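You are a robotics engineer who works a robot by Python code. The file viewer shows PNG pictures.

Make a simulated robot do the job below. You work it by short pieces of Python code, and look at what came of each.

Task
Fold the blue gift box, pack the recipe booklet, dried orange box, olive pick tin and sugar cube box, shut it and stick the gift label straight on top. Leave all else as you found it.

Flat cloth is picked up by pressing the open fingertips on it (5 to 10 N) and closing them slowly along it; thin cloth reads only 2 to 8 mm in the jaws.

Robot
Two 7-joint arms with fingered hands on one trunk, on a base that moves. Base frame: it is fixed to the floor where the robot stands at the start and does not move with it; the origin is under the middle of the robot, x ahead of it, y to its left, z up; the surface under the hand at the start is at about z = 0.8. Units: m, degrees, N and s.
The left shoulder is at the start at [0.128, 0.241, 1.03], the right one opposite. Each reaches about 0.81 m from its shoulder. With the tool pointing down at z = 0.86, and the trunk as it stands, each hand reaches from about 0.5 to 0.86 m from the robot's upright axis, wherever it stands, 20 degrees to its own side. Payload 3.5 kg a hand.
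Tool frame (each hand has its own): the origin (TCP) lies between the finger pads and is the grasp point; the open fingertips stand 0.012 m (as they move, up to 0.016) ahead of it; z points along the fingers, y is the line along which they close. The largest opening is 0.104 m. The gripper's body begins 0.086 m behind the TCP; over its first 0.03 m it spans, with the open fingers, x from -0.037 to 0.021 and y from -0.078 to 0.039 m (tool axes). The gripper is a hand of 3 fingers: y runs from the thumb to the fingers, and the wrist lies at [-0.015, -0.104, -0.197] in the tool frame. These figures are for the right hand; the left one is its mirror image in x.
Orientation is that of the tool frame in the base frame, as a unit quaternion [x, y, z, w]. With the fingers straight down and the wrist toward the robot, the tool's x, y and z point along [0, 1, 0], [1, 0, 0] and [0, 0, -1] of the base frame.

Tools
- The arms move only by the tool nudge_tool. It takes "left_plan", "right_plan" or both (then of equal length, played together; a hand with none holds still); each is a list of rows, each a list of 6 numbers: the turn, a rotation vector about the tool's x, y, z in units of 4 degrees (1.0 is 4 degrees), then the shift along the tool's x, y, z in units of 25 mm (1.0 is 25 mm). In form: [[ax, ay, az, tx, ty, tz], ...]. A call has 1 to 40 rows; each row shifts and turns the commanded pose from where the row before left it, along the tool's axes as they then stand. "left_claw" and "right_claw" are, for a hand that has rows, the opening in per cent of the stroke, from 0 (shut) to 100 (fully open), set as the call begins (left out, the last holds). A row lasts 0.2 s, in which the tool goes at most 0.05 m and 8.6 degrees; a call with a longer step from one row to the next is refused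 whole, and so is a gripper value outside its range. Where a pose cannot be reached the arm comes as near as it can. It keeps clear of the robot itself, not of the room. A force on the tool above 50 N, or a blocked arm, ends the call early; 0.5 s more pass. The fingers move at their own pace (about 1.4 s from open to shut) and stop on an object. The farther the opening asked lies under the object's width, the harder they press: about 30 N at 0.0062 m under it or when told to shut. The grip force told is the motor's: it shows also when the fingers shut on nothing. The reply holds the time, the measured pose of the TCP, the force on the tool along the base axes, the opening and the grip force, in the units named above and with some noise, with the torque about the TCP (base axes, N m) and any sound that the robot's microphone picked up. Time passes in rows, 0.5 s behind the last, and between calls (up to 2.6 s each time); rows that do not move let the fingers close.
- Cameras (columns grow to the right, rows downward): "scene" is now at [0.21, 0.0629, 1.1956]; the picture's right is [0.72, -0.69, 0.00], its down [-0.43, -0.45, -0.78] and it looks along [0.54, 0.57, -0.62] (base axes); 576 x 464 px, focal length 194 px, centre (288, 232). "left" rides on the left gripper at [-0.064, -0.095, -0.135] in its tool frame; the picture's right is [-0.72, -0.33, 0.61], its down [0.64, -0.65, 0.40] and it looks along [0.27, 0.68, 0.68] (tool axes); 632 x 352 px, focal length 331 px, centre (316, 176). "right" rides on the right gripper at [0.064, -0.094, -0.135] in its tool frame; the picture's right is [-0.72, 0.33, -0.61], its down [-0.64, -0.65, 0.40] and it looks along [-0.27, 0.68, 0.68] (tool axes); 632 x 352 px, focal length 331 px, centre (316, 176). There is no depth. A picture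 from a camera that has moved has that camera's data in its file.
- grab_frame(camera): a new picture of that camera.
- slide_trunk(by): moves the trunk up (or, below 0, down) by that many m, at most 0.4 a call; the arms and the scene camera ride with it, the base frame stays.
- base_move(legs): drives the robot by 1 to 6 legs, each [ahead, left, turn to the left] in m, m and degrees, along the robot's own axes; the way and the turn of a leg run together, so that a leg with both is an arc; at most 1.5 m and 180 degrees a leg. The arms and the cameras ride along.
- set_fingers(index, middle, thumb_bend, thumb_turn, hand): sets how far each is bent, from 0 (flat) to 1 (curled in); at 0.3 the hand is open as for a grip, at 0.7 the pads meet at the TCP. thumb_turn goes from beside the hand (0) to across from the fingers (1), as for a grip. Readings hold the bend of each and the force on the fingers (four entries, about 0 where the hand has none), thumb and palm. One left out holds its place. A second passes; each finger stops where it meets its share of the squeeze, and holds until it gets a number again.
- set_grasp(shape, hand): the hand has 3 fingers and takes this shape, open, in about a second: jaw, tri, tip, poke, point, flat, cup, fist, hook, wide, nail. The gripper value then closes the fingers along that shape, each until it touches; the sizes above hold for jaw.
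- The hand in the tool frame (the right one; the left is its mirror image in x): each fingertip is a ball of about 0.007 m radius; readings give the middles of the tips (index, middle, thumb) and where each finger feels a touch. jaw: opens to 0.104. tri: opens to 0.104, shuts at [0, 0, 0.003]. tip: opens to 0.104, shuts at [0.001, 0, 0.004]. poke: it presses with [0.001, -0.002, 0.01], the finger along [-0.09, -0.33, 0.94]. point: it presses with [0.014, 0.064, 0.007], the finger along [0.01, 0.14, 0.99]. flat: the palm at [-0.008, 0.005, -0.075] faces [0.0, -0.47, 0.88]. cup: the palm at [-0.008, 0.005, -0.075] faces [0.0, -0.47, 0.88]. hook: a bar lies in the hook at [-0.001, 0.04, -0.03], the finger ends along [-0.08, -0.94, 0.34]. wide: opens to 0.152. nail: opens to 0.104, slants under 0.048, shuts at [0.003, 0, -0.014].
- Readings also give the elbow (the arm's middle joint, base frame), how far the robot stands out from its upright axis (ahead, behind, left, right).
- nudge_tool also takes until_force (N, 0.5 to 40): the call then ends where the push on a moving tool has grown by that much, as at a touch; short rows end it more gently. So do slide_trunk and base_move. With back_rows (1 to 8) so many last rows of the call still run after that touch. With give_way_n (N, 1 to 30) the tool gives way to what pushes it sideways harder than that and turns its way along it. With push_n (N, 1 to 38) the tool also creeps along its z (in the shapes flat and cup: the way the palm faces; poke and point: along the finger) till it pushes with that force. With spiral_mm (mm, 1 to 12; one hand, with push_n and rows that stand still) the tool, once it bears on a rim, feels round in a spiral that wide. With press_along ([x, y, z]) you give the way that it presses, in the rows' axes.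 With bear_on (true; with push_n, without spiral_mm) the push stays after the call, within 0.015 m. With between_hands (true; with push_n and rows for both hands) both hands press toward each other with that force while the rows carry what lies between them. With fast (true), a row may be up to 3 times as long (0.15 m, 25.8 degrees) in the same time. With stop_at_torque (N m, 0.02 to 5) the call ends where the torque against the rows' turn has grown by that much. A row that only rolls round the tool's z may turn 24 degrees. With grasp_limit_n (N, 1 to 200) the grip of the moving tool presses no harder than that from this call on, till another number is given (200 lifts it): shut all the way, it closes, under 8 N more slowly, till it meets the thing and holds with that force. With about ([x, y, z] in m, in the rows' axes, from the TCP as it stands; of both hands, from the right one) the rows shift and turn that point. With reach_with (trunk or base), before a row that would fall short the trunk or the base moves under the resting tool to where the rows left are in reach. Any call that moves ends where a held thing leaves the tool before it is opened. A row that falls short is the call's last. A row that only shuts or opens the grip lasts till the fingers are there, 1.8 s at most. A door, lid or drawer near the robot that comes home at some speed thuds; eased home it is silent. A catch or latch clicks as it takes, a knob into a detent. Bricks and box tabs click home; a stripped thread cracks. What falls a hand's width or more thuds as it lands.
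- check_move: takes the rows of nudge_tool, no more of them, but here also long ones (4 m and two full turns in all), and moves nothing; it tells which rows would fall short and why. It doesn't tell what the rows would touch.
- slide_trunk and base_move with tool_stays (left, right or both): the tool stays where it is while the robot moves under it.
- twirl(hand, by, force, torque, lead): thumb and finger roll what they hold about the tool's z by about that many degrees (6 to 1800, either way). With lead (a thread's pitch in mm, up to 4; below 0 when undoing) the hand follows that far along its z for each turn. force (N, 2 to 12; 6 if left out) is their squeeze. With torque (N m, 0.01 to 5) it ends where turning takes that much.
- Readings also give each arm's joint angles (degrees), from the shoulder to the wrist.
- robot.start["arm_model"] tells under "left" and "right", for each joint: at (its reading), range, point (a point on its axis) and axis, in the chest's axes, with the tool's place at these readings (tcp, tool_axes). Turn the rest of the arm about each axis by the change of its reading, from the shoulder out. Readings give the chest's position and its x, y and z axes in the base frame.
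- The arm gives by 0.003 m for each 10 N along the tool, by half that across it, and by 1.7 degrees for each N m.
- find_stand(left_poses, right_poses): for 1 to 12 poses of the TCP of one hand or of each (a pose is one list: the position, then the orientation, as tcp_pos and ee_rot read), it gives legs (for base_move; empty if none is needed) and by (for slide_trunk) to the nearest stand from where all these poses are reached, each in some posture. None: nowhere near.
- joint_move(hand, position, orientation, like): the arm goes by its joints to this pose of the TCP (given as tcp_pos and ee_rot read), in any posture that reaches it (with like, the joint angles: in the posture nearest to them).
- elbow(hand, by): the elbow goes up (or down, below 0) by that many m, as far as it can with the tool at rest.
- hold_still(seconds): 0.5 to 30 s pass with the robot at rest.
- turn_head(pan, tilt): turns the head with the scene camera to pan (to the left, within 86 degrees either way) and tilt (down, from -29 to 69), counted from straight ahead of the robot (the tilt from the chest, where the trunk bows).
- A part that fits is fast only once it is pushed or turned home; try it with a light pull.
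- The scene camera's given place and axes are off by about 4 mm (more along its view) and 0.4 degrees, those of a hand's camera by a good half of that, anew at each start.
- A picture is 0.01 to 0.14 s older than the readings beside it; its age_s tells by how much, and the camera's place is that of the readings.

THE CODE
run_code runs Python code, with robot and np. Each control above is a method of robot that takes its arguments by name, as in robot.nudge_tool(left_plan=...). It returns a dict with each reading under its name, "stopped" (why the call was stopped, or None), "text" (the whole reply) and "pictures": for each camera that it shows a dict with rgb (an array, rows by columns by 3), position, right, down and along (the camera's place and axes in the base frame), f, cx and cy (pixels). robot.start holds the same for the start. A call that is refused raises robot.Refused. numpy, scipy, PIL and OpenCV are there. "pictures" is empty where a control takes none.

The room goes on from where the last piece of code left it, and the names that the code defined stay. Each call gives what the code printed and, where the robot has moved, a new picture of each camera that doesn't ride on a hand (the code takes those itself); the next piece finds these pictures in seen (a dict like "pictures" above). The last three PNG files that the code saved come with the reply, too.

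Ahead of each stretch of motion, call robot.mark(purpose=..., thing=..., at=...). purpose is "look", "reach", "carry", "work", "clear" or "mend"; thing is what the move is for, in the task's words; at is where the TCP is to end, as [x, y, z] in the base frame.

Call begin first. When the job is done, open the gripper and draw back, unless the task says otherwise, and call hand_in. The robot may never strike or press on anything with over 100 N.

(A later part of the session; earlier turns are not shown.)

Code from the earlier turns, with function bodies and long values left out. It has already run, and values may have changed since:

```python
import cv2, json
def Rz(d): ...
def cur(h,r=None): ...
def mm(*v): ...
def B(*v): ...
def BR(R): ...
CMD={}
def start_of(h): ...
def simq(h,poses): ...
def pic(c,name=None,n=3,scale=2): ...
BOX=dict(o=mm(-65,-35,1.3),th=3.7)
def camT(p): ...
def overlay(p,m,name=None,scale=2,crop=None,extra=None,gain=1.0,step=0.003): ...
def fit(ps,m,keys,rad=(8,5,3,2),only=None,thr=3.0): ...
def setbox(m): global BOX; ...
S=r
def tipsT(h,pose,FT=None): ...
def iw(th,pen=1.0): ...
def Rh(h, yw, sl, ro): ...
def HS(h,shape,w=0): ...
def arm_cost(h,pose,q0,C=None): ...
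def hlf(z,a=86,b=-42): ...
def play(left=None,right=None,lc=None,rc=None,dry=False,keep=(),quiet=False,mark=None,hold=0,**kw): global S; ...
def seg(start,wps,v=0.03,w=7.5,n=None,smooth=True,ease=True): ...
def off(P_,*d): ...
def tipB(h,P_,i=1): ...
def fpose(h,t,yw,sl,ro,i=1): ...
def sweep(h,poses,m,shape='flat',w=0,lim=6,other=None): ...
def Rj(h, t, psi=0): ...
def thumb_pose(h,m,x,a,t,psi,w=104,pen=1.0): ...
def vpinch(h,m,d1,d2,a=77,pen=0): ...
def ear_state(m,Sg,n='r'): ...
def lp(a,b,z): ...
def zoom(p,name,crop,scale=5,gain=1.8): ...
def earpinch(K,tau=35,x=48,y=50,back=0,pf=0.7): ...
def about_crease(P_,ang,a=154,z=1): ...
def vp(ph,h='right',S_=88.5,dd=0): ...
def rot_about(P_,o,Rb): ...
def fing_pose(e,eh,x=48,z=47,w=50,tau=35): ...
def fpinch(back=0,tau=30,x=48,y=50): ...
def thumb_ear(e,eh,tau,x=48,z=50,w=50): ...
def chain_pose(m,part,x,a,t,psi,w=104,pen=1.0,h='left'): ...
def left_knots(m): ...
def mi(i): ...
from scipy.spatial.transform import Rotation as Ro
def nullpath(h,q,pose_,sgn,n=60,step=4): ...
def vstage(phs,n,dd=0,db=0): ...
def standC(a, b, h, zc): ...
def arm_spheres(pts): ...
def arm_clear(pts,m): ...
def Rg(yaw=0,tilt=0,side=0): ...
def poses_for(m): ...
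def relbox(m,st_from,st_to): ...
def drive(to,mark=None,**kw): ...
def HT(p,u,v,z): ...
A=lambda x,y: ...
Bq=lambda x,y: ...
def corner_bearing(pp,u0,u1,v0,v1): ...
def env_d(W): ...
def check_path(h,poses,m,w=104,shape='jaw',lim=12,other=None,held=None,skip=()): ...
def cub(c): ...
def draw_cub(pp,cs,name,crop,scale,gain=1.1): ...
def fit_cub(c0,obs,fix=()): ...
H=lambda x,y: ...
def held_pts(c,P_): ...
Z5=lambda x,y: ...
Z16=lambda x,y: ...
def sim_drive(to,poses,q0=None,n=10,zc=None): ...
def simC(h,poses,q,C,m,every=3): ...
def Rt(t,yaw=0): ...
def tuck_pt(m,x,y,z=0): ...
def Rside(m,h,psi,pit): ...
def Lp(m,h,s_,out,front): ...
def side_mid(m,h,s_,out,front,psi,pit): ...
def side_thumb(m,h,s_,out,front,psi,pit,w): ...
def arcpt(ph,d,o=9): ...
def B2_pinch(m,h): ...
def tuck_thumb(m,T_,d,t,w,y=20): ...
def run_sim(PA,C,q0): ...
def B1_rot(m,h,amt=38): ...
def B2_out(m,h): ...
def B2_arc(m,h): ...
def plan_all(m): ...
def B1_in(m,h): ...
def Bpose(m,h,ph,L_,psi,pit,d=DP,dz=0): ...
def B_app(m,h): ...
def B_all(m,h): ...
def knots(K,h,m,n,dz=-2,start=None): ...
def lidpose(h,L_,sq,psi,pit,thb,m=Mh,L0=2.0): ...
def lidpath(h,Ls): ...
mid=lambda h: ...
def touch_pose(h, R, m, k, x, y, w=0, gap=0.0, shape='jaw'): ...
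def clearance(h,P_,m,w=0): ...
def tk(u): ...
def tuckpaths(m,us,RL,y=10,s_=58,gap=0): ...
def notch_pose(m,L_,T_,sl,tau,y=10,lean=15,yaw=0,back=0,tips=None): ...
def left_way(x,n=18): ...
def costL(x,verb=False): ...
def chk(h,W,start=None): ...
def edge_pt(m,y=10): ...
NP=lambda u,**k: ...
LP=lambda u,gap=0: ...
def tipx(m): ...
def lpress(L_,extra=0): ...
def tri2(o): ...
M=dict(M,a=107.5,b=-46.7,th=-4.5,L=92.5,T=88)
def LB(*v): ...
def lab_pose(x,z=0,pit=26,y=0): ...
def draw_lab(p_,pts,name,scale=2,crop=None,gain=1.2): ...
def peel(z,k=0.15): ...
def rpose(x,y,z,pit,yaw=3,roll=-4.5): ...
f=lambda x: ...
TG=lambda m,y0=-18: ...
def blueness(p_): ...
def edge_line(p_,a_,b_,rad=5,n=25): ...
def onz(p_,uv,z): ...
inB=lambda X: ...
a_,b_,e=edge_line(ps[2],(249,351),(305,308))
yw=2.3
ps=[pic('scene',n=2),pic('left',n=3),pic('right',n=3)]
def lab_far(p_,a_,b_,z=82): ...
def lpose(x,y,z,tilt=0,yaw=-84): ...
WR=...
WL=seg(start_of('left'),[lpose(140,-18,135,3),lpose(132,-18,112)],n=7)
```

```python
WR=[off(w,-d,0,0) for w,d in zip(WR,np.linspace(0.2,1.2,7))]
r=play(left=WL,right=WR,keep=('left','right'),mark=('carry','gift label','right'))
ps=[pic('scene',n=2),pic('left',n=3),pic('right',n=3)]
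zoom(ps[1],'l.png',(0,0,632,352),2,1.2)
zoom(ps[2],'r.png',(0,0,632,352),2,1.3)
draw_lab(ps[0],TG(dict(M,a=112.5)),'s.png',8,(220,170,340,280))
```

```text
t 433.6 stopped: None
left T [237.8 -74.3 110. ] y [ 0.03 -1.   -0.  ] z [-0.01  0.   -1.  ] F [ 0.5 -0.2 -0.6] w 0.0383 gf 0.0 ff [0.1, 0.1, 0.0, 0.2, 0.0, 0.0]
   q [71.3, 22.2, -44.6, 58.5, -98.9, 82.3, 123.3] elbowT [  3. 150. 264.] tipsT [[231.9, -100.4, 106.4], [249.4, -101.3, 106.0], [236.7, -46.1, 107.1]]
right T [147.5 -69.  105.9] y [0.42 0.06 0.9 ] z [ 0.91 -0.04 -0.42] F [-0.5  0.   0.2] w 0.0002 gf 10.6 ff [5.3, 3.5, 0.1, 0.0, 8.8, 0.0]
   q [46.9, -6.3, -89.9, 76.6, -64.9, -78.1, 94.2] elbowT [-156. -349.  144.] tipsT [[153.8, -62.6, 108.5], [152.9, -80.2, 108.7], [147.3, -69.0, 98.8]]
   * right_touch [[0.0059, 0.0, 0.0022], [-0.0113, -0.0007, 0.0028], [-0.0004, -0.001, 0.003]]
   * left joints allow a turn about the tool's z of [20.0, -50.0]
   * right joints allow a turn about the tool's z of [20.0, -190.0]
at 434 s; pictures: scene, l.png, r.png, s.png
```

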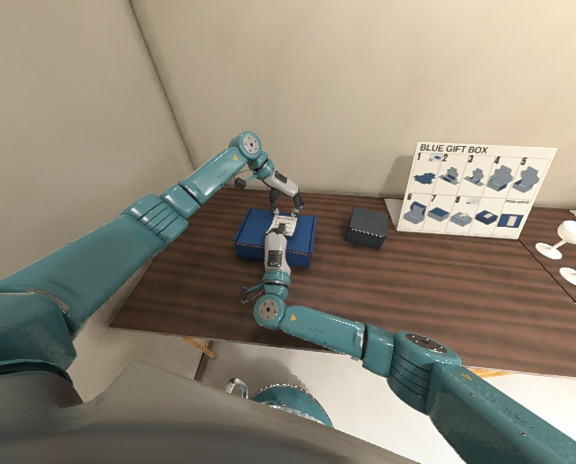

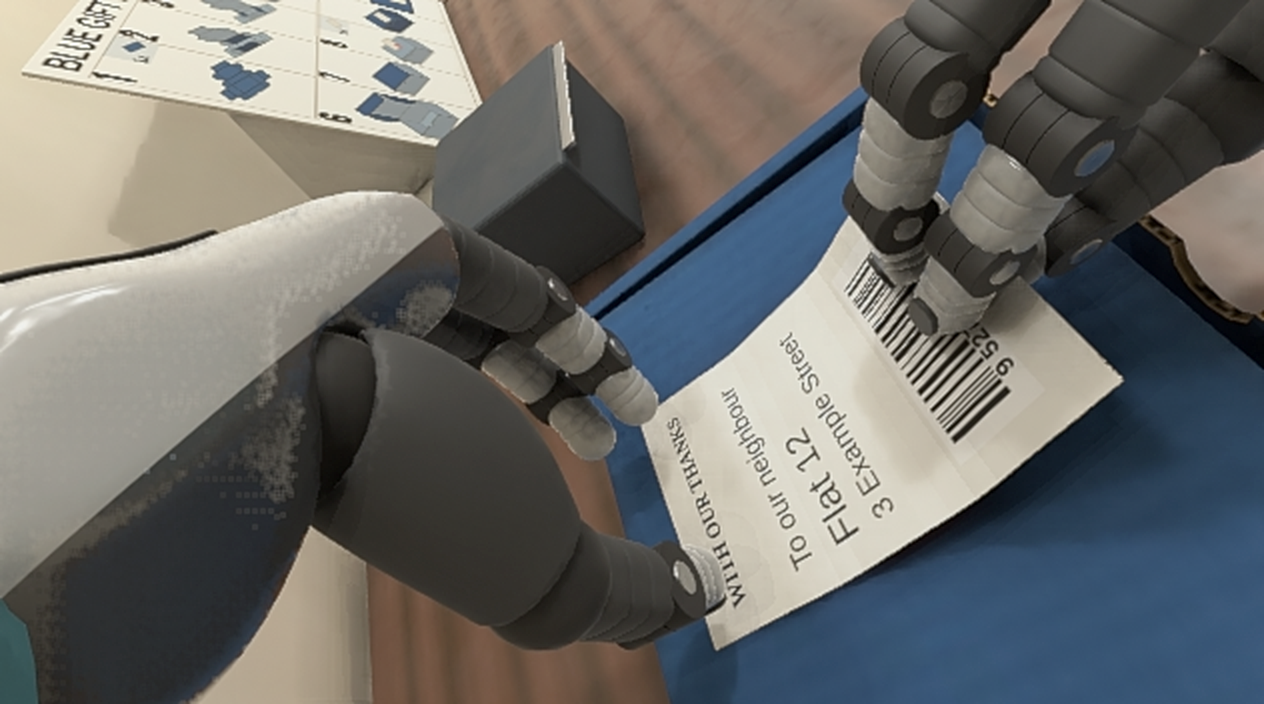

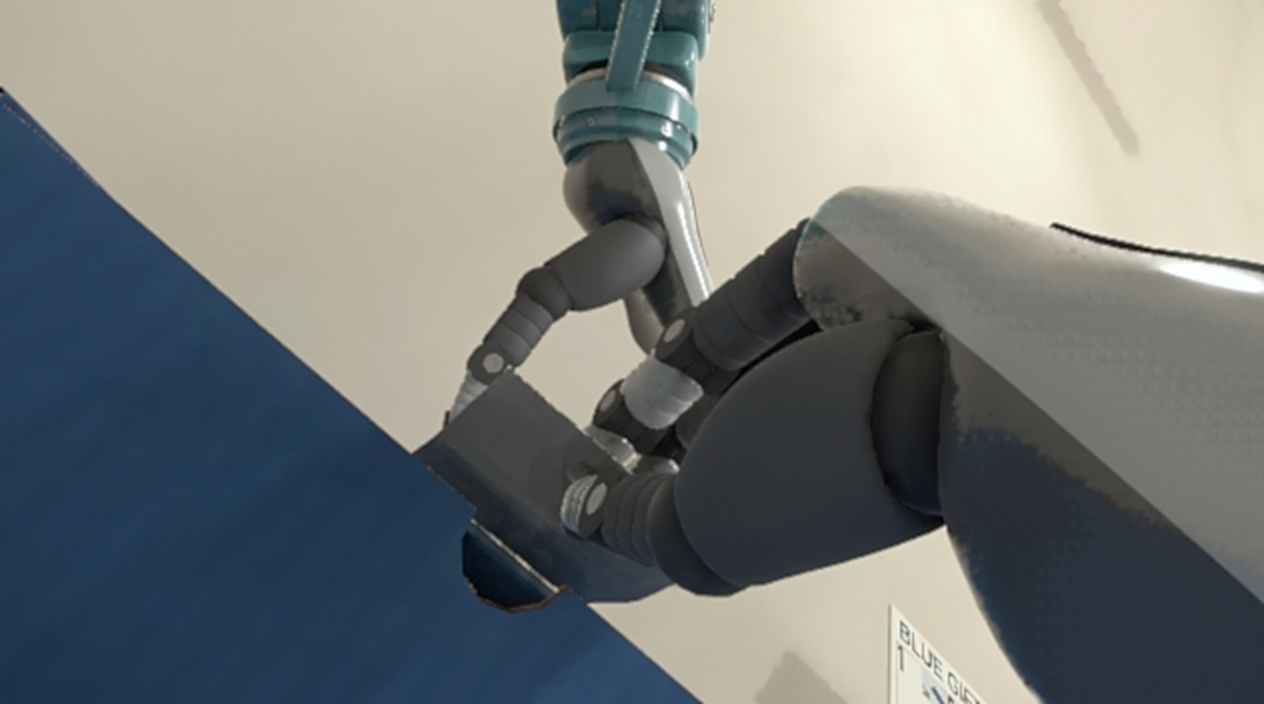

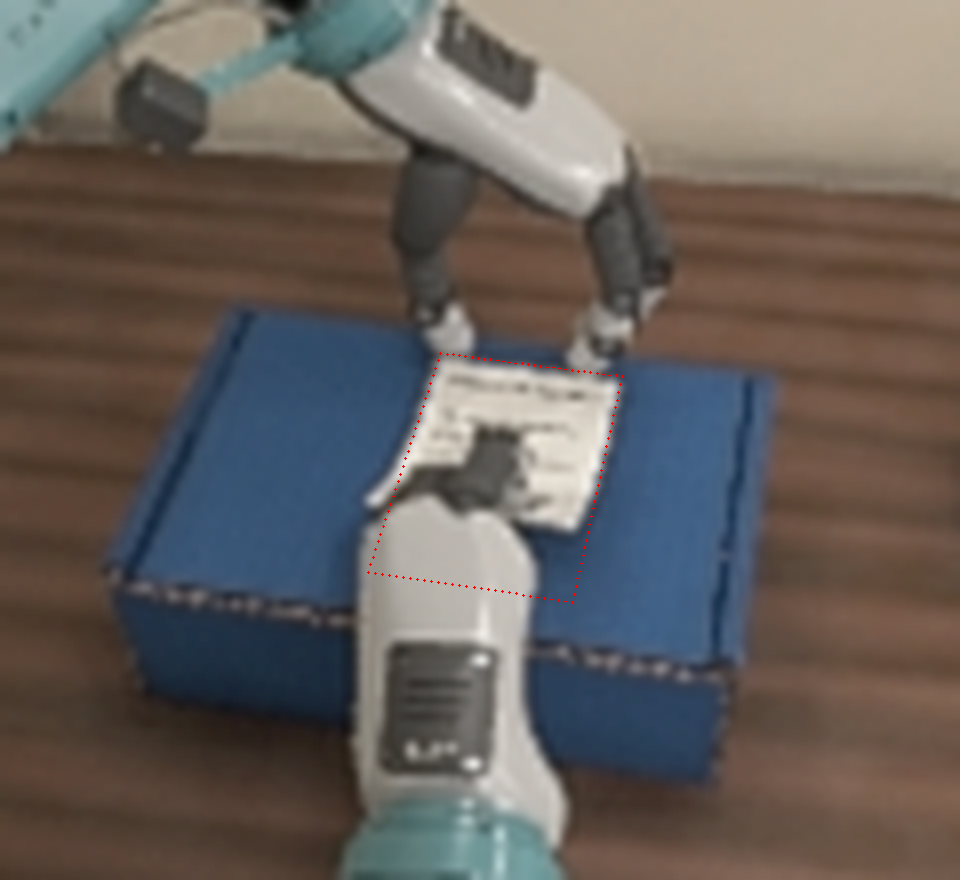

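```python
lab_far(ps[1],(322,214),(346,284)); lab_far(ps[1],(306,236),(317,277)); lab_far(ps[1],(329,327),(335,351))
def side(p_,a_,b_,z=82):
    a_,b_,e=edge_line(p_,a_,b_); A_,B_=inB(onz(p_,a_,z)),inB(onz(p_,b_,z)); print('side',A_,B_,'angle',round(np.degrees(np.arctan2(A_[1]-B_[1],A_[0]-B_[0])),2),round(e,2))
side(ps[1],(358.5,325),(420,292)); side(ps[1],(330,203),(366,177)); side(ps[1],(300,158),(425,66),81)
print(inB(onz(ps[1],(358.5,325.3),82)))
```

```text
far [145.4 -53.9  82. ] [144.6  -3.1  82. ] angle 0.9 0.24
far [162.4 -46.5  82. ] [161.9 -16.3  82. ] angle 0.95 0.27
far [162.2  13.6  82. ] [162.2  26.   82. ] angle 0.0 0.25
side [144.1  19.9  82. ] [106.5  19.7  82. ] angle 0.3 0.17
side [136.1 -57.7  82. ] [105.9 -58.   82. ] angle 0.57 0.07
side [ 147.4 -110.4   81. ] [  36.7 -106.2   81. ] angle -2.17 0.1
[144.2  20.   82. ]
at 434 s; pictures: none, as the robot has not moved
```

```python
WL=[lpose(x_,-18.7,z) for x_,z in ((130,107),(128.3,101),(128,97),(128,94.5),(128,92.5),(128,90.8),(128,89.4),(128,88.2))]
r=play(left=WL,keep=('left',),hold=2,mark=('work','gift label: press it onto the lid','left'))
ps=[pic('scene',n=2),pic('left',n=2),pic('right',n=1)]
zoom(ps[1],'l.png',(0,0,632,352),2,1.2)
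```

```text
t 435.9 stopped: None
left T [233.4 -75.2  92.7] y [ 0.03 -1.    0.  ] z [-0. -0. -1.] F [-0.4  1.1 13.2] w 0.0402 gf 0.1 ff [1.0, 5.4, 0.1, 0.1, 6.3, 0.0]
   q [69.3, 22.4, -44.9, 59.2, -99.2, 80.3, 122.6] elbowT [ -3. 152. 254.] tipsT [[228.9, -102.4, 88.9], [244.8, -100.6, 88.9], [232.3, -47.0, 89.7]]
   * left_mean force [-0.66, 0.75, 12.0]
   * left_touch [[-0.0091, 0.0278, 0.011], [0.0093, 0.025, 0.0114], [-0.0037, -0.0318, 0.0119]]
   * right_mean force [0.99, 0.04, -0.29]
   * right_touch [[0.0056, 0.0006, 0.003], [-0.01, -0.0013, 0.0034], [-0.0014, -0.0014, 0.0026]]
   * left joints allow a turn about the tool's z of [20.0, -50.0]
at 436 s; pictures: scene, l.png
```

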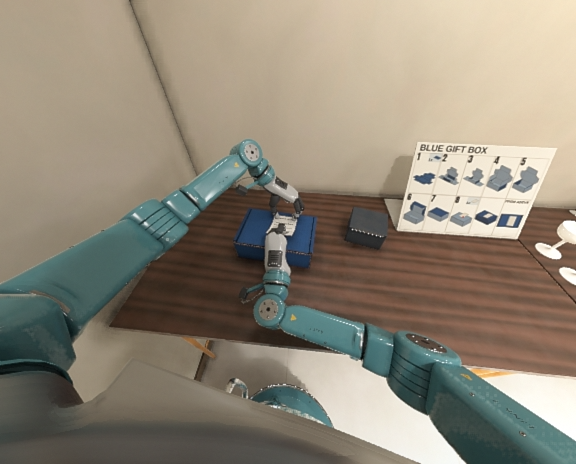

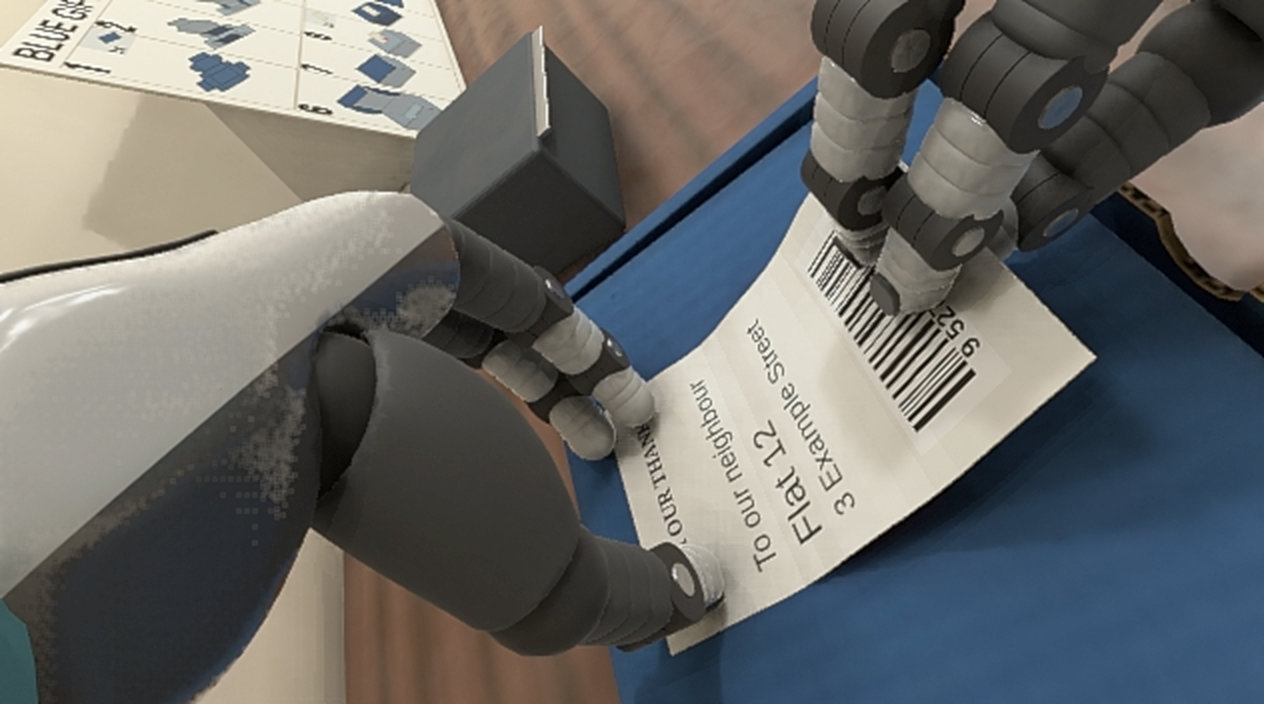

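```python
def dab(x0,x1,zl=88.0):
    dz=-0.021*(128-x1); dz0=-0.021*(128-x0)
    return [lpose(x0,-18.7,92+dz0),lpose(x0-0.12*(x0-x1),-18.7,97+dz0),lpose((x0+x1)/2,-18.7,99+dz),lpose(x1+0.1*(x0-x1),-18.7,97+dz),lpose(x1,-18.7,93+dz),lpose(x1,-18.7,90.2+dz),lpose(x1,-18.7,zl+dz),lpose(x1,-18.7,zl+dz),lpose(x1,-18.7,zl+dz)]
WL=dab(128,104)+[lpose(104,-18.7,91.5),lpose(102,-18.7,97),lpose(95,-18.7,102)]
CR=CMD['right']; WR=[off(CR,0.4*min(i,4),0,-0.3*min(i,4)) for i in range(len(WL))]
r=play(left=WL,right=WR,keep=('left','right'),mark=('work','gift label: press it onto the lid','left'))
ps=[pic('scene',n=2),pic('left',n=2),pic('right',n=1)]
zoom(ps[1],'l.png',(0,0,632,352),2,1.2); zoom(ps[2],'r.png',(150,150,400,352),4,1.5)
```

```text
t 438.8 stopped: None
left T [200.7 -71.5 100.3] y [ 0.03 -1.    0.  ] z [-0.01 -0.   -1.  ] F [-0.9 -0.6 -0.2] w 0.0396 gf 0.0 ff [0.0, 0.0, 0.1, 0.0, 0.0, 0.0]
   q [65.0, 27.8, -44.6, 73.7, -99.0, 80.9, 130.9] elbowT [-18. 181. 244.] tipsT [[195.9, -97.3, 96.3], [212.4, -97.3, 96.4], [199.0, -45.1, 97.0]]
right T [148.6 -69.  106.2] y [0.42 0.06 0.9 ] z [ 0.91 -0.04 -0.42] F [-0.   0.9  0.8] w 0.0002 gf 10.5 ff [5.3, 3.4, 0.0, 0.0, 8.5, 0.0]
   q [46.9, -6.4, -89.9, 76.1, -65.0, -77.9, 94.5] elbowT [-157. -344.  147.] tipsT [[154.9, -62.6, 108.8], [154.6, -79.2, 108.7], [146.9, -69.3, 100.3]]
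   * right_touch [[0.0059, 0.0014, 0.0033], [-0.0103, -0.0008, 0.0025], [0.0001, -0.0005, 0.0026]]
   * left joints allow a turn about the tool's z of [50.0, -30.0]
   * right joints allow a turn about the tool's z of [20.0, -190.0]
at 439 s; pictures: scene, l.png, r.png
```

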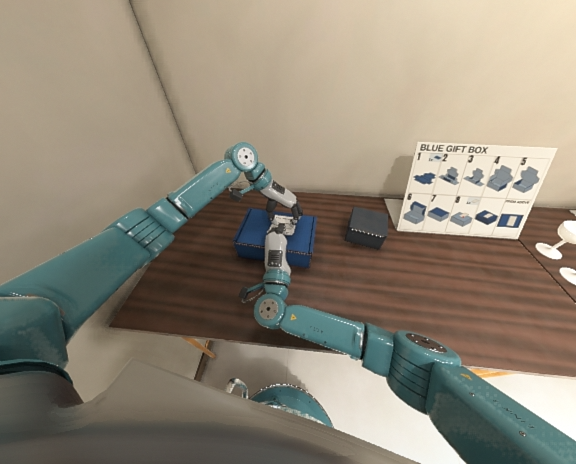

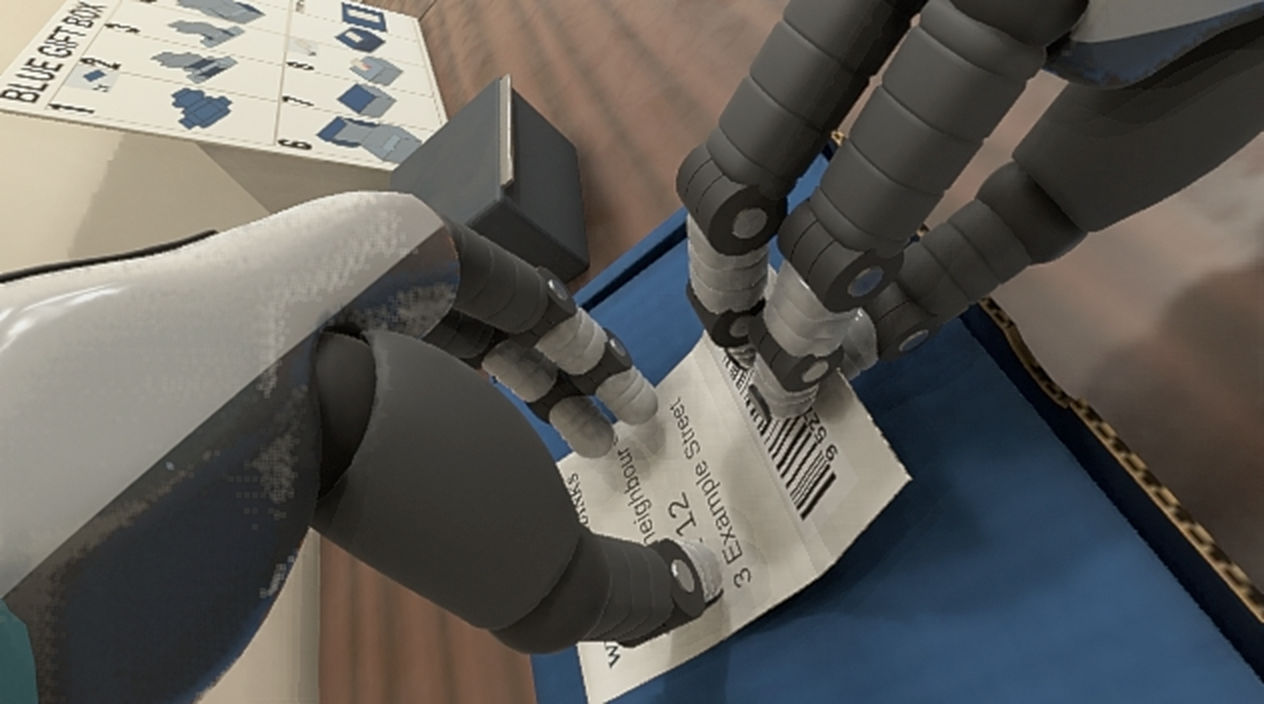

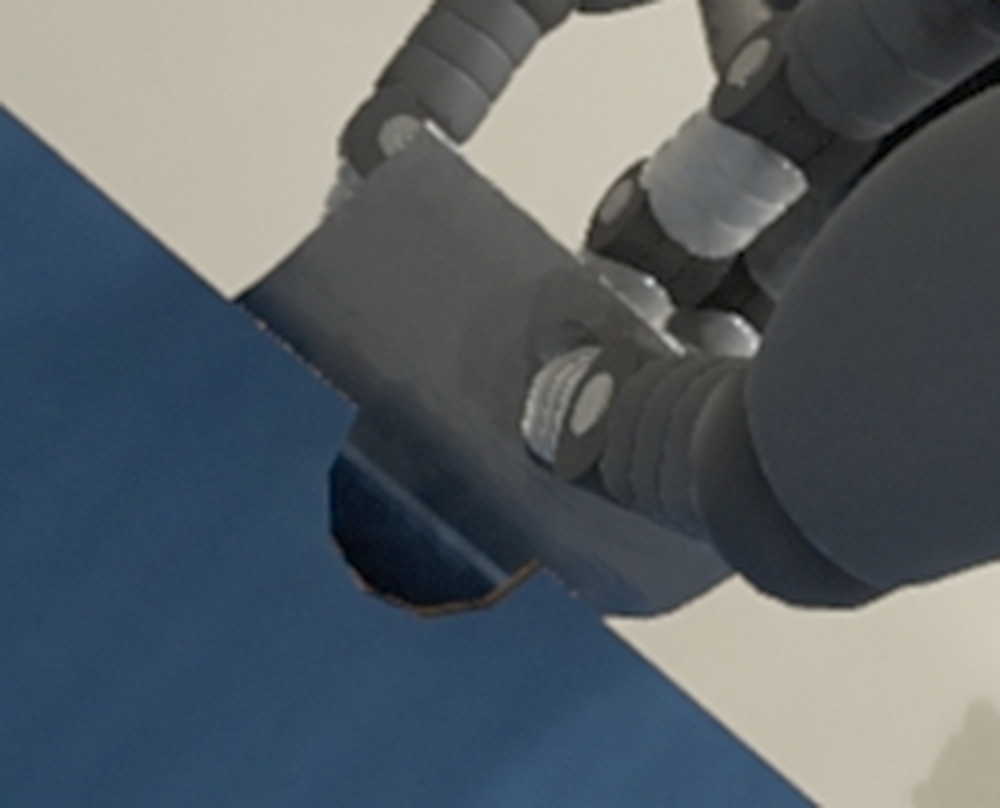

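```python
def ony(p_,uv,y):
    c=camT(p_); d=c['along']+c['right']*(uv[0]-c['cx'])/c['f']+c['down']*(uv[1]-c['cy'])/c['f']; Z=Rz(-BOX['th']); o=Z@(c['position']-BOX['o']); d=Z@d
    return np.round((o+d*(y/1000-o[1])/d[1])*1000+[0,0,1.3],1)
def trace(p_,u0,u1,step=8,y=20):
    I=np.asarray(p_['rgb'],np.float32); wh=I[...,0]-I[...,2]*0.75
    out=[]
    for u in range(u0,u1,step):
        col=wh[:,u]; idx=np.where(col>15)[0]; idx=idx[idx>200]
        if not len(idx): continue
        v=idx.max()
        if v>=350: continue
        hi=np.median(col[v-4:v-1]); lo=col[min(v+3,351)]; fr=np.clip((col[v-1:v+3]-lo)/(hi-lo),0,1).sum()
        out.append(ony(p_,(u+0.5,v-1+fr),y)[[0,2]].tolist())
    return out
print(trace(ps[1],300,452))
zoom(ps[1],'l.png',(260,190,480,352),5,1.0)
```

```text
[[135.7, 80.7], [129.9, 80.8], [124.2, 80.9], [119.0, 80.7], [113.7, 80.6], [108.5, 80.5], [102.8, 81.5], [97.2, 82.4], [91.3, 84.1], [86.0, 85.2], [80.6, 86.5], [75.7, 87.4], [70.7, 88.5], [65.4, 90.7], [59.4, 94.8], [53.1, 100.0], [47.8, 103.9], [42.7, 107.8]]
at 439 s; pictures: l.png
```

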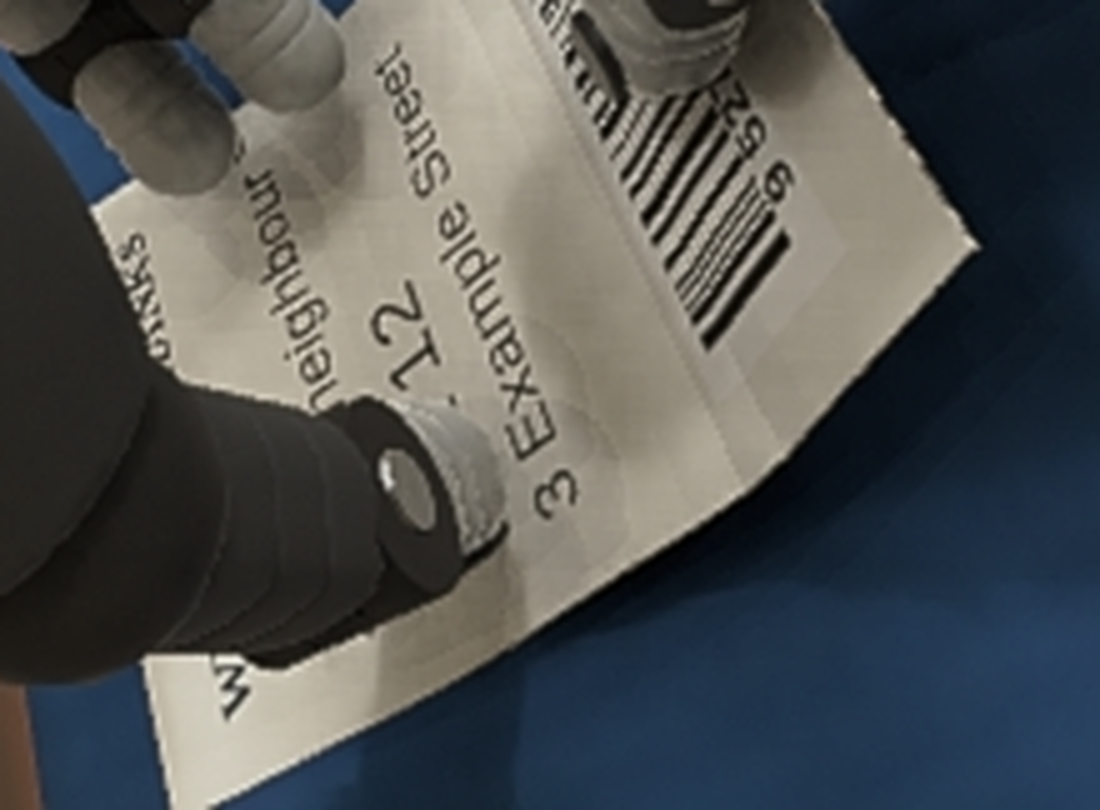

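```python
before=ps[1]; CR=CMD['right']
r=play(right=[off(CR,-d,0,0) for d in (1.2,2.4,3.5,4.5)],hold=2,keep=('right',),mark=('work','gift label: light pull to check that it sticks','right'))
after=pic('left',n=2)
for p_ in (before,after):
    lab_far(p_,(289,324),(295,350)); lab_far(p_,(265.5,328),(268.5,350)); print(trace(p_,300,452,16))
zoom(after,'l.png',(0,0,632,352),2,1.2)
```

```text
t 440.0 stopped: None
right T [144.4 -67.8 106. ] y [0.42 0.06 0.9 ] z [ 0.91 -0.04 -0.42] F [ 1.  -1.2  0.4] w 0.0002 gf 10.9 ff [5.3, 3.2, 0.0, 0.0, 8.4, 0.0]
   q [46.5, -6.4, -90.0, 76.7, -65.2, -78.3, 94.1] elbowT [-160. -344.  145.] tipsT [[150.8, -61.4, 108.6], [150.5, -77.9, 108.5], [142.8, -68.1, 100.1]]
   * left_mean force [-0.35, 0.03, 0.13]
   * right_mean force [0.98, 0.09, -0.17]
   * right_touch [[0.0059, 0.0002, 0.0031], [-0.0102, 0.0002, 0.0032], [-0.0012, -0.0003, 0.0022]]
   * right joints allow a turn about the tool's z of [20.0, -190.0]
far [144.7   3.3  82. ] [144.5  17.6  82. ] angle 0.8 0.27
far [163.   -1.8  82. ] [162.9  10.8  82. ] angle 0.45 0.2
[[129.9, 80.8], [119.0, 80.7], [108.5, 80.5], [97.2, 82.4], [86.0, 85.2], [75.7, 87.4], [65.4, 90.7], [53.1, 100.0], [42.7, 107.8]]
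far [141.5   3.9  82. ] [141.3  18.1  82. ] angle 0.81 0.12
far [159.7  -0.9  82. ] [160.   11.4  82. ] angle -1.4 0.16
[[128.9, 82.6], [118.3, 82.2], [108.2, 81.7], [97.5, 82.6], [86.3, 85.3], [75.9, 87.7], [66.4, 89.6], [55.6, 95.4], [45.3, 102.3]]
at 440 s; pictures: scene, l.png
```

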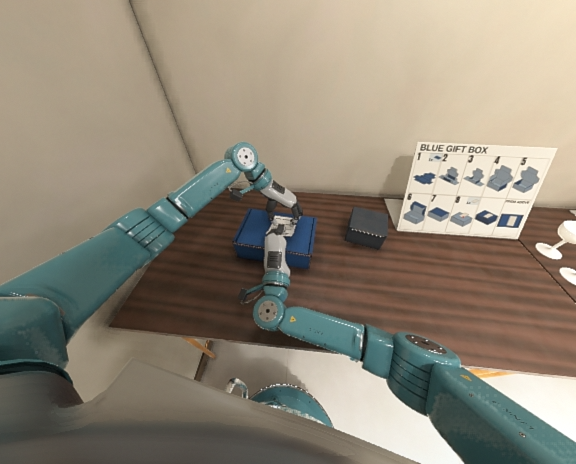

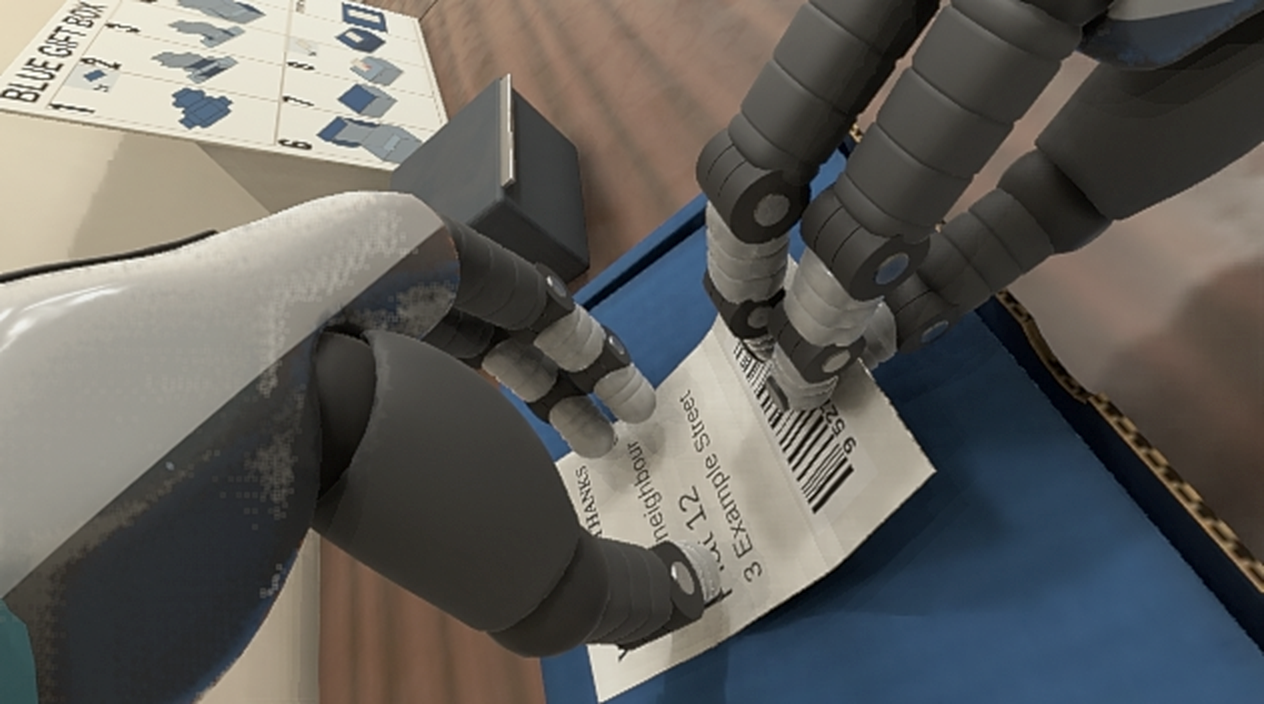

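```python
CR=CMD['right']
WR=[CR,off(CR,-2,0,0.5),off(CR,-7,0,1.5),off(CR,-15,0,3),off(CR,-27,-1,6),off(CR,-40,-4,11)]
r=play(right=WR,rc=9,keep=('right',),mark=('clear','gift label','right'))
pl=pic('left',n=2); print(trace(pl,300,480,16))
zoom(pl,'l.png',(0,0,632,352),2,1.2)
CR=CMD['right']; REST_R=(mm(55,-250,190),Rg(5,55))
WRr=seg(CR,[(mm(75,-130,150),Ro.from_rotvec(0.4*Ro.from_matrix(REST_R[1]@CR[1].T).as_rotvec()).as_matrix()@CR[1]),REST_R],v=0.028)
print(len(WRr),chk('right',WRr)); check_path('right',WRr,dict(M,a=104),w=104,lim=15)
```

```text
t 442.7 stopped: None
right T [103.6 -68.4 116. ] y [0.42 0.06 0.9 ] z [ 0.91 -0.04 -0.42] F [ 0.4  0.3 -0.3] w 0.0097 gf 0.0 ff [0.1, 0.1, 0.0, 0.0, 0.6, 0.1]
   q [44.5, -4.0, -92.4, 86.4, -66.0, -83.6, 88.3] elbowT [-169. -353.  134.] tipsT [[111.5, -61.9, 123.1], [110.5, -77.6, 122.9], [100.6, -69.0, 105.3]]
   * right_touch [None, None, [-0.002, -0.0038, 0.0015]]
   * right joints allow a turn about the tool's z of [20.0, -200.0]
[[93.5, 115.2], [86.5, 113.0], [75.5, 117.1], [69.1, 114.8], [62.7, 112.5], [56.3, 110.4], [49.0, 110.5], [40.9, 113.3], [33.7, 115.1], [26.8, 117.0]]
9 every row is in reach
right model: err 0.0000 q [ 49.  36. -84. 138. -46. -81.  78.] elbow [-205. -559.  181.] wrist [-164. -284.  218.]
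  8 [  55. -250.  190.] {'j4': 138}
at 443 s; pictures: scene, l.png
```

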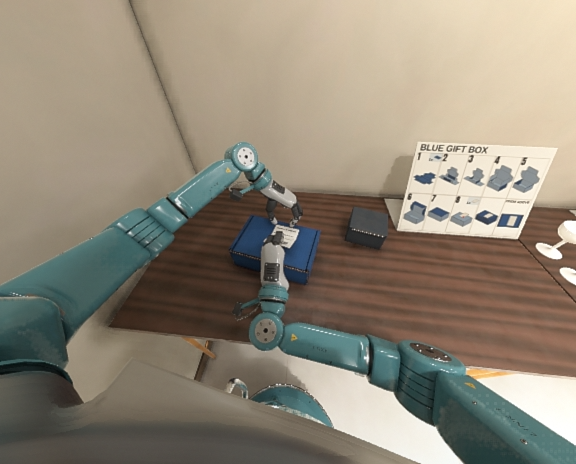

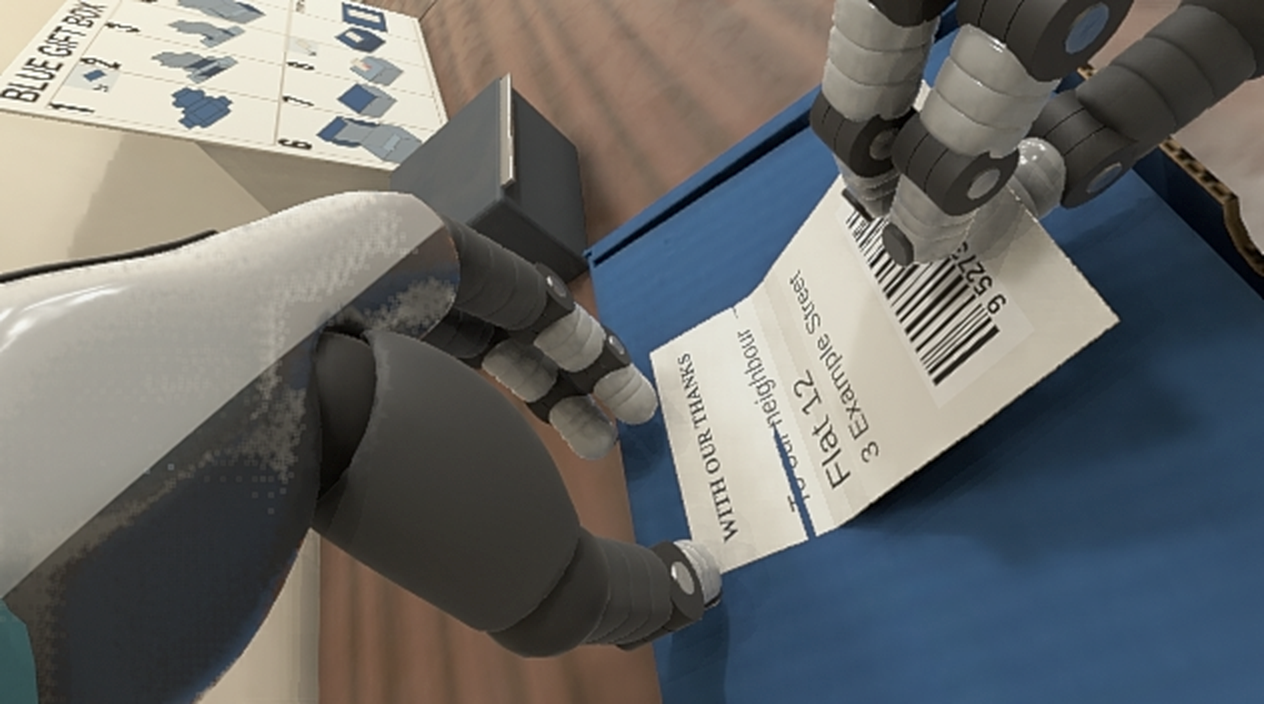

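```python
ps=[pic('scene',n=3),pic('left',n=3),pic('right',n=2)]
Ms_=fit([ps[0]],dict(M,a=72,b=-40,th=-10),['a','b','th'],rad=(12,8,5,3,2,2))
overlay(ps[0],Ms_,'s.png',8,(215,195,335,295),gain=1.3)
Mx=fit(ps[:2],Ms_,['a','b','th'],rad=(8,5,3,2,2))
overlay(ps[1],Mx,'l.png',2,gain=1.2)
zoom(ps[2],'r.png',(100,100,400,352),4,1.5)
setbox(Mx)
lab_far(ps[1],(325,177),(345,265)); lab_far(ps[1],(297,140),(303,170)); lab_far(ps[1],(311,228),(331,350))
side(ps[1],(363,285),(404,270)); side(ps[1],(325,177),(367,152))
P_,R_=cur('right'); print([inB(x_) for x_ in np.array(S['right_fingertips'])@R_.T+P_])
```

```text
{'a': 66.6, 'b': -42.9, 'th': -11.4} n 913 med 0.15
{'a': 67.6, 'b': -43.8, 'th': -11.6} n 1141 med 0.2
far [139.4 -55.5  82. ] [138.6   7.2  82. ] angle 0.73 0.21
far [ 157.6 -103.1   82. ] [157.3 -72.5  82. ] angle 0.56 0.29
far [157.5 -24.9  82. ] [155.9  45.9  82. ] angle 1.29 1.61
side [130.6  21.5  82. ] [106.9  21.7  82. ] angle -0.48 0.18
side [139.4 -55.8  82. ] [105.8 -55.1  82. ] angle -1.19 0.13
[array([ 46.7,  -8.9, 123.1]), array([ 48.8, -24.4, 122.9]), array([ 37.3, -18. , 105.3])]
at 443 s; pictures: s.png, l.png, r.png
```

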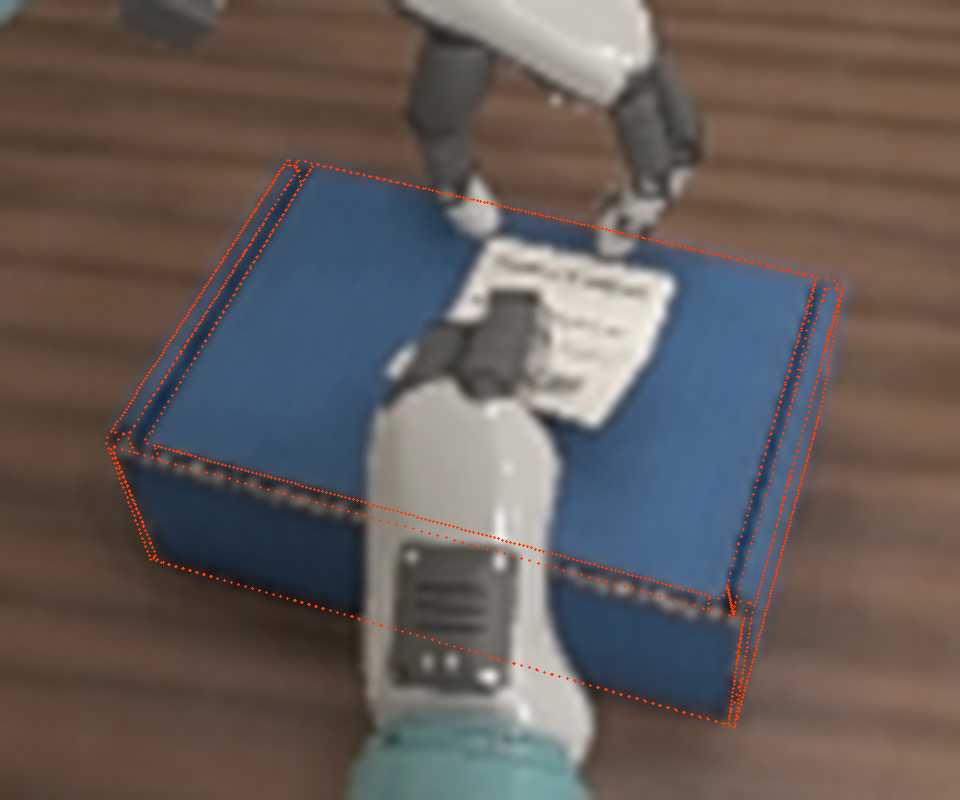

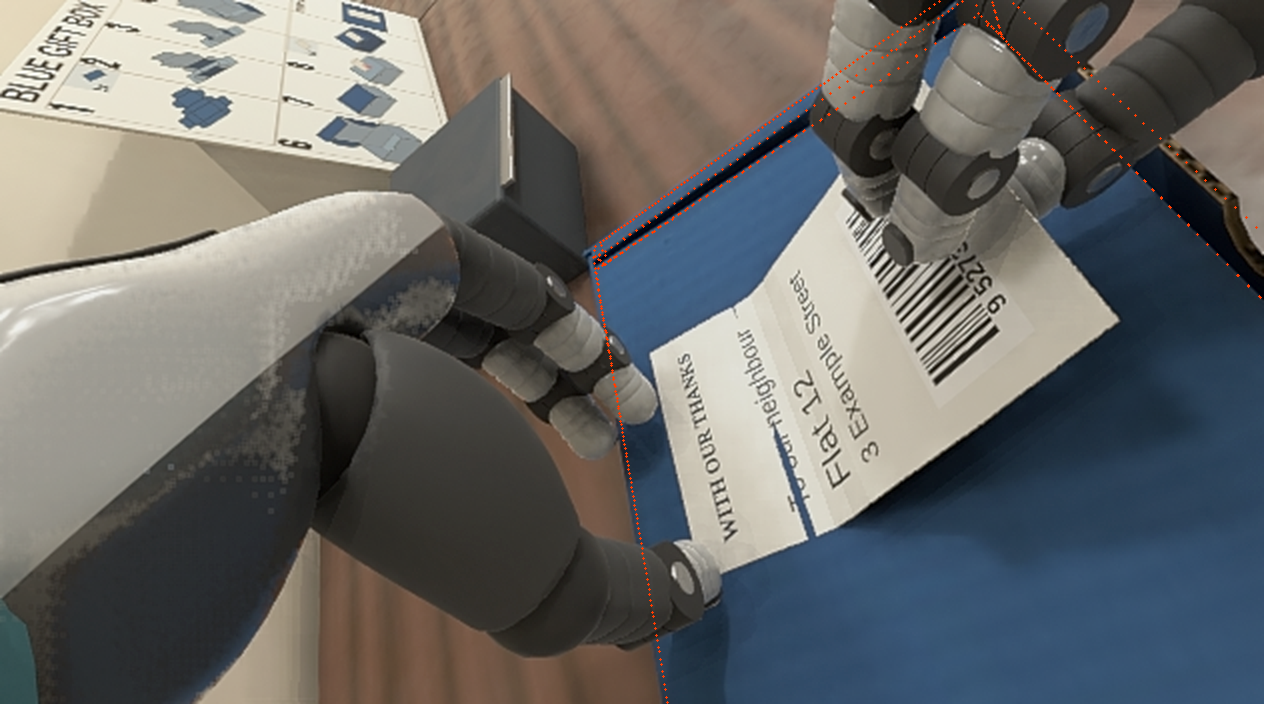

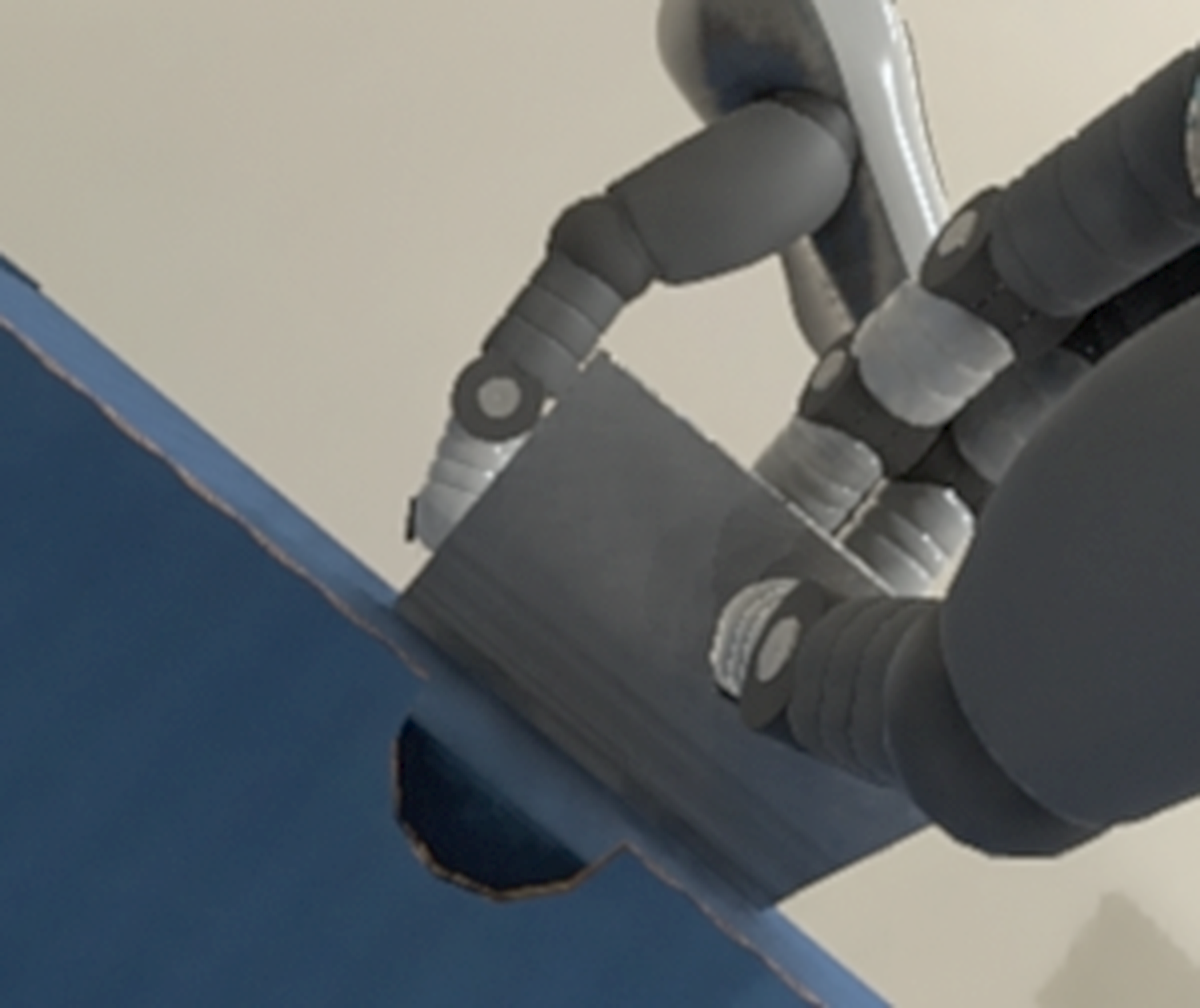

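```python
M=dict(M,a=66.0,b=-43.7,th=-11.6); setbox(M)
print(inB(start_of('left')[0]),inB(start_of('right')[0]))
WL=seg(start_of('left'),[lpose(118,-17.5,100),lpose(117,-17.5,96)],n=3)+[lpose(117,-17.5,z) for z in (93,90.5,88.8,87.4)]
r=play(left=WL,keep=('left',),hold=1,mark=('mend','gift label: hold it down while the thumb comes off','left'))
CR=CMD['right']
WR=[off(CR,dx,0,dz) for dx,dz in ((-1.5,-3),(-3.3,-6),(-5.5,-8),(-9,-8.7),(-13,-8.7),(-18,-8),(-24,-7),(-30,-5))]
check_path('right',WR,M,w=10,lim=6)
r=play(right=WR,keep=('right',),until_force=6,mark=('mend','gift label: draw the thumb off its sticky side','right'))
print(S['left_ft_force'])
pl=pic('left',n=2); zoom(pl,'l.png',(0,0,632,352),2,1.2)
pr=pic('right',n=1); zoom(pr,'r.png',(100,100,400,352),4,1.5)
```

```text
[137.8  -1.4 102. ] [ 42.  -16.2 116.3]
t 444.7 stopped: None
left T [177.2 -85.9  93.6] y [-0.1 -1.   0. ] z [ 0. -0. -1.] F [-1.3  0.6 14.2] w 0.0378 gf 0.0 ff [0.6, 5.9, 0.0, 0.0, 7.5, 0.0]
   q [63.2, 26.8, -44.4, 76.4, -98.3, 83.2, 127.0] elbowT [-23. 178. 230.] tipsT [[170.2, -112.3, 89.2], [185.4, -113.4, 89.5], [179.8, -58.3, 90.3]]
   * left_touch [[-0.009, 0.0286, 0.0118], [0.0143, 0.0244, 0.0116], [-0.0036, -0.0322, 0.0127]]
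   * right_touch [None, None, [-0.0007, -0.004, 0.0028]]
   * left joints allow a turn about the tool's z of [60.0, -60.0]
right model: err 0.0000 q [ 42.  -4. -95.  88. -69. -86.  88.] elbow [-182. -352.  126.] wrist [-148.  -76.   99.]
  2 [ 99. -67. 108.] {'F-thumb': 5}
  3 [ 95. -66. 108.] {'F-thumb': 4}
  4 [ 91. -65. 108.] {'F-thumb': 4}
  5 [ 86. -64. 108.] {'F-thumb': 5}
t 446.4 stopped: stopped in row 6 (right hand): the force on the tool changed by as much as was asked; the commanded pose now lies on the row's line, as far along as the tool got
right T [ 97.1 -67.8 108.7] y [0.42 0.06 0.9 ] z [ 0.91 -0.04 -0.42] F [ 0.4 -0.1 -0.7] w 0.0091 gf 0.1 ff [0.0, 0.0, 0.0, 0.1, 0.5, 0.1]
   q [43.2, -4.1, -93.1, 85.8, -67.4, -84.0, 89.1] elbowT [-174. -355.  131.] tipsT [[105.0, -61.3, 115.9], [104.1, -76.9, 115.6], [94.2, -68.1, 99.5]]
   * left_touch [None, [0.0141, 0.0282, 0.013], None]
   * right_touch [None, None, [-0.0002, -0.0001, 0.0005]]
   * right joints allow a turn about the tool's z of [20.0, -200.0]
   * stopped in row 6 (right hand) the force on the tool changed by as much as was asked; the commanded pose now lies on the row's line, as far along as the tool got
[0.3, 0.8, 2.6]
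at 446 s; pictures: scene, l.png, r.png
```

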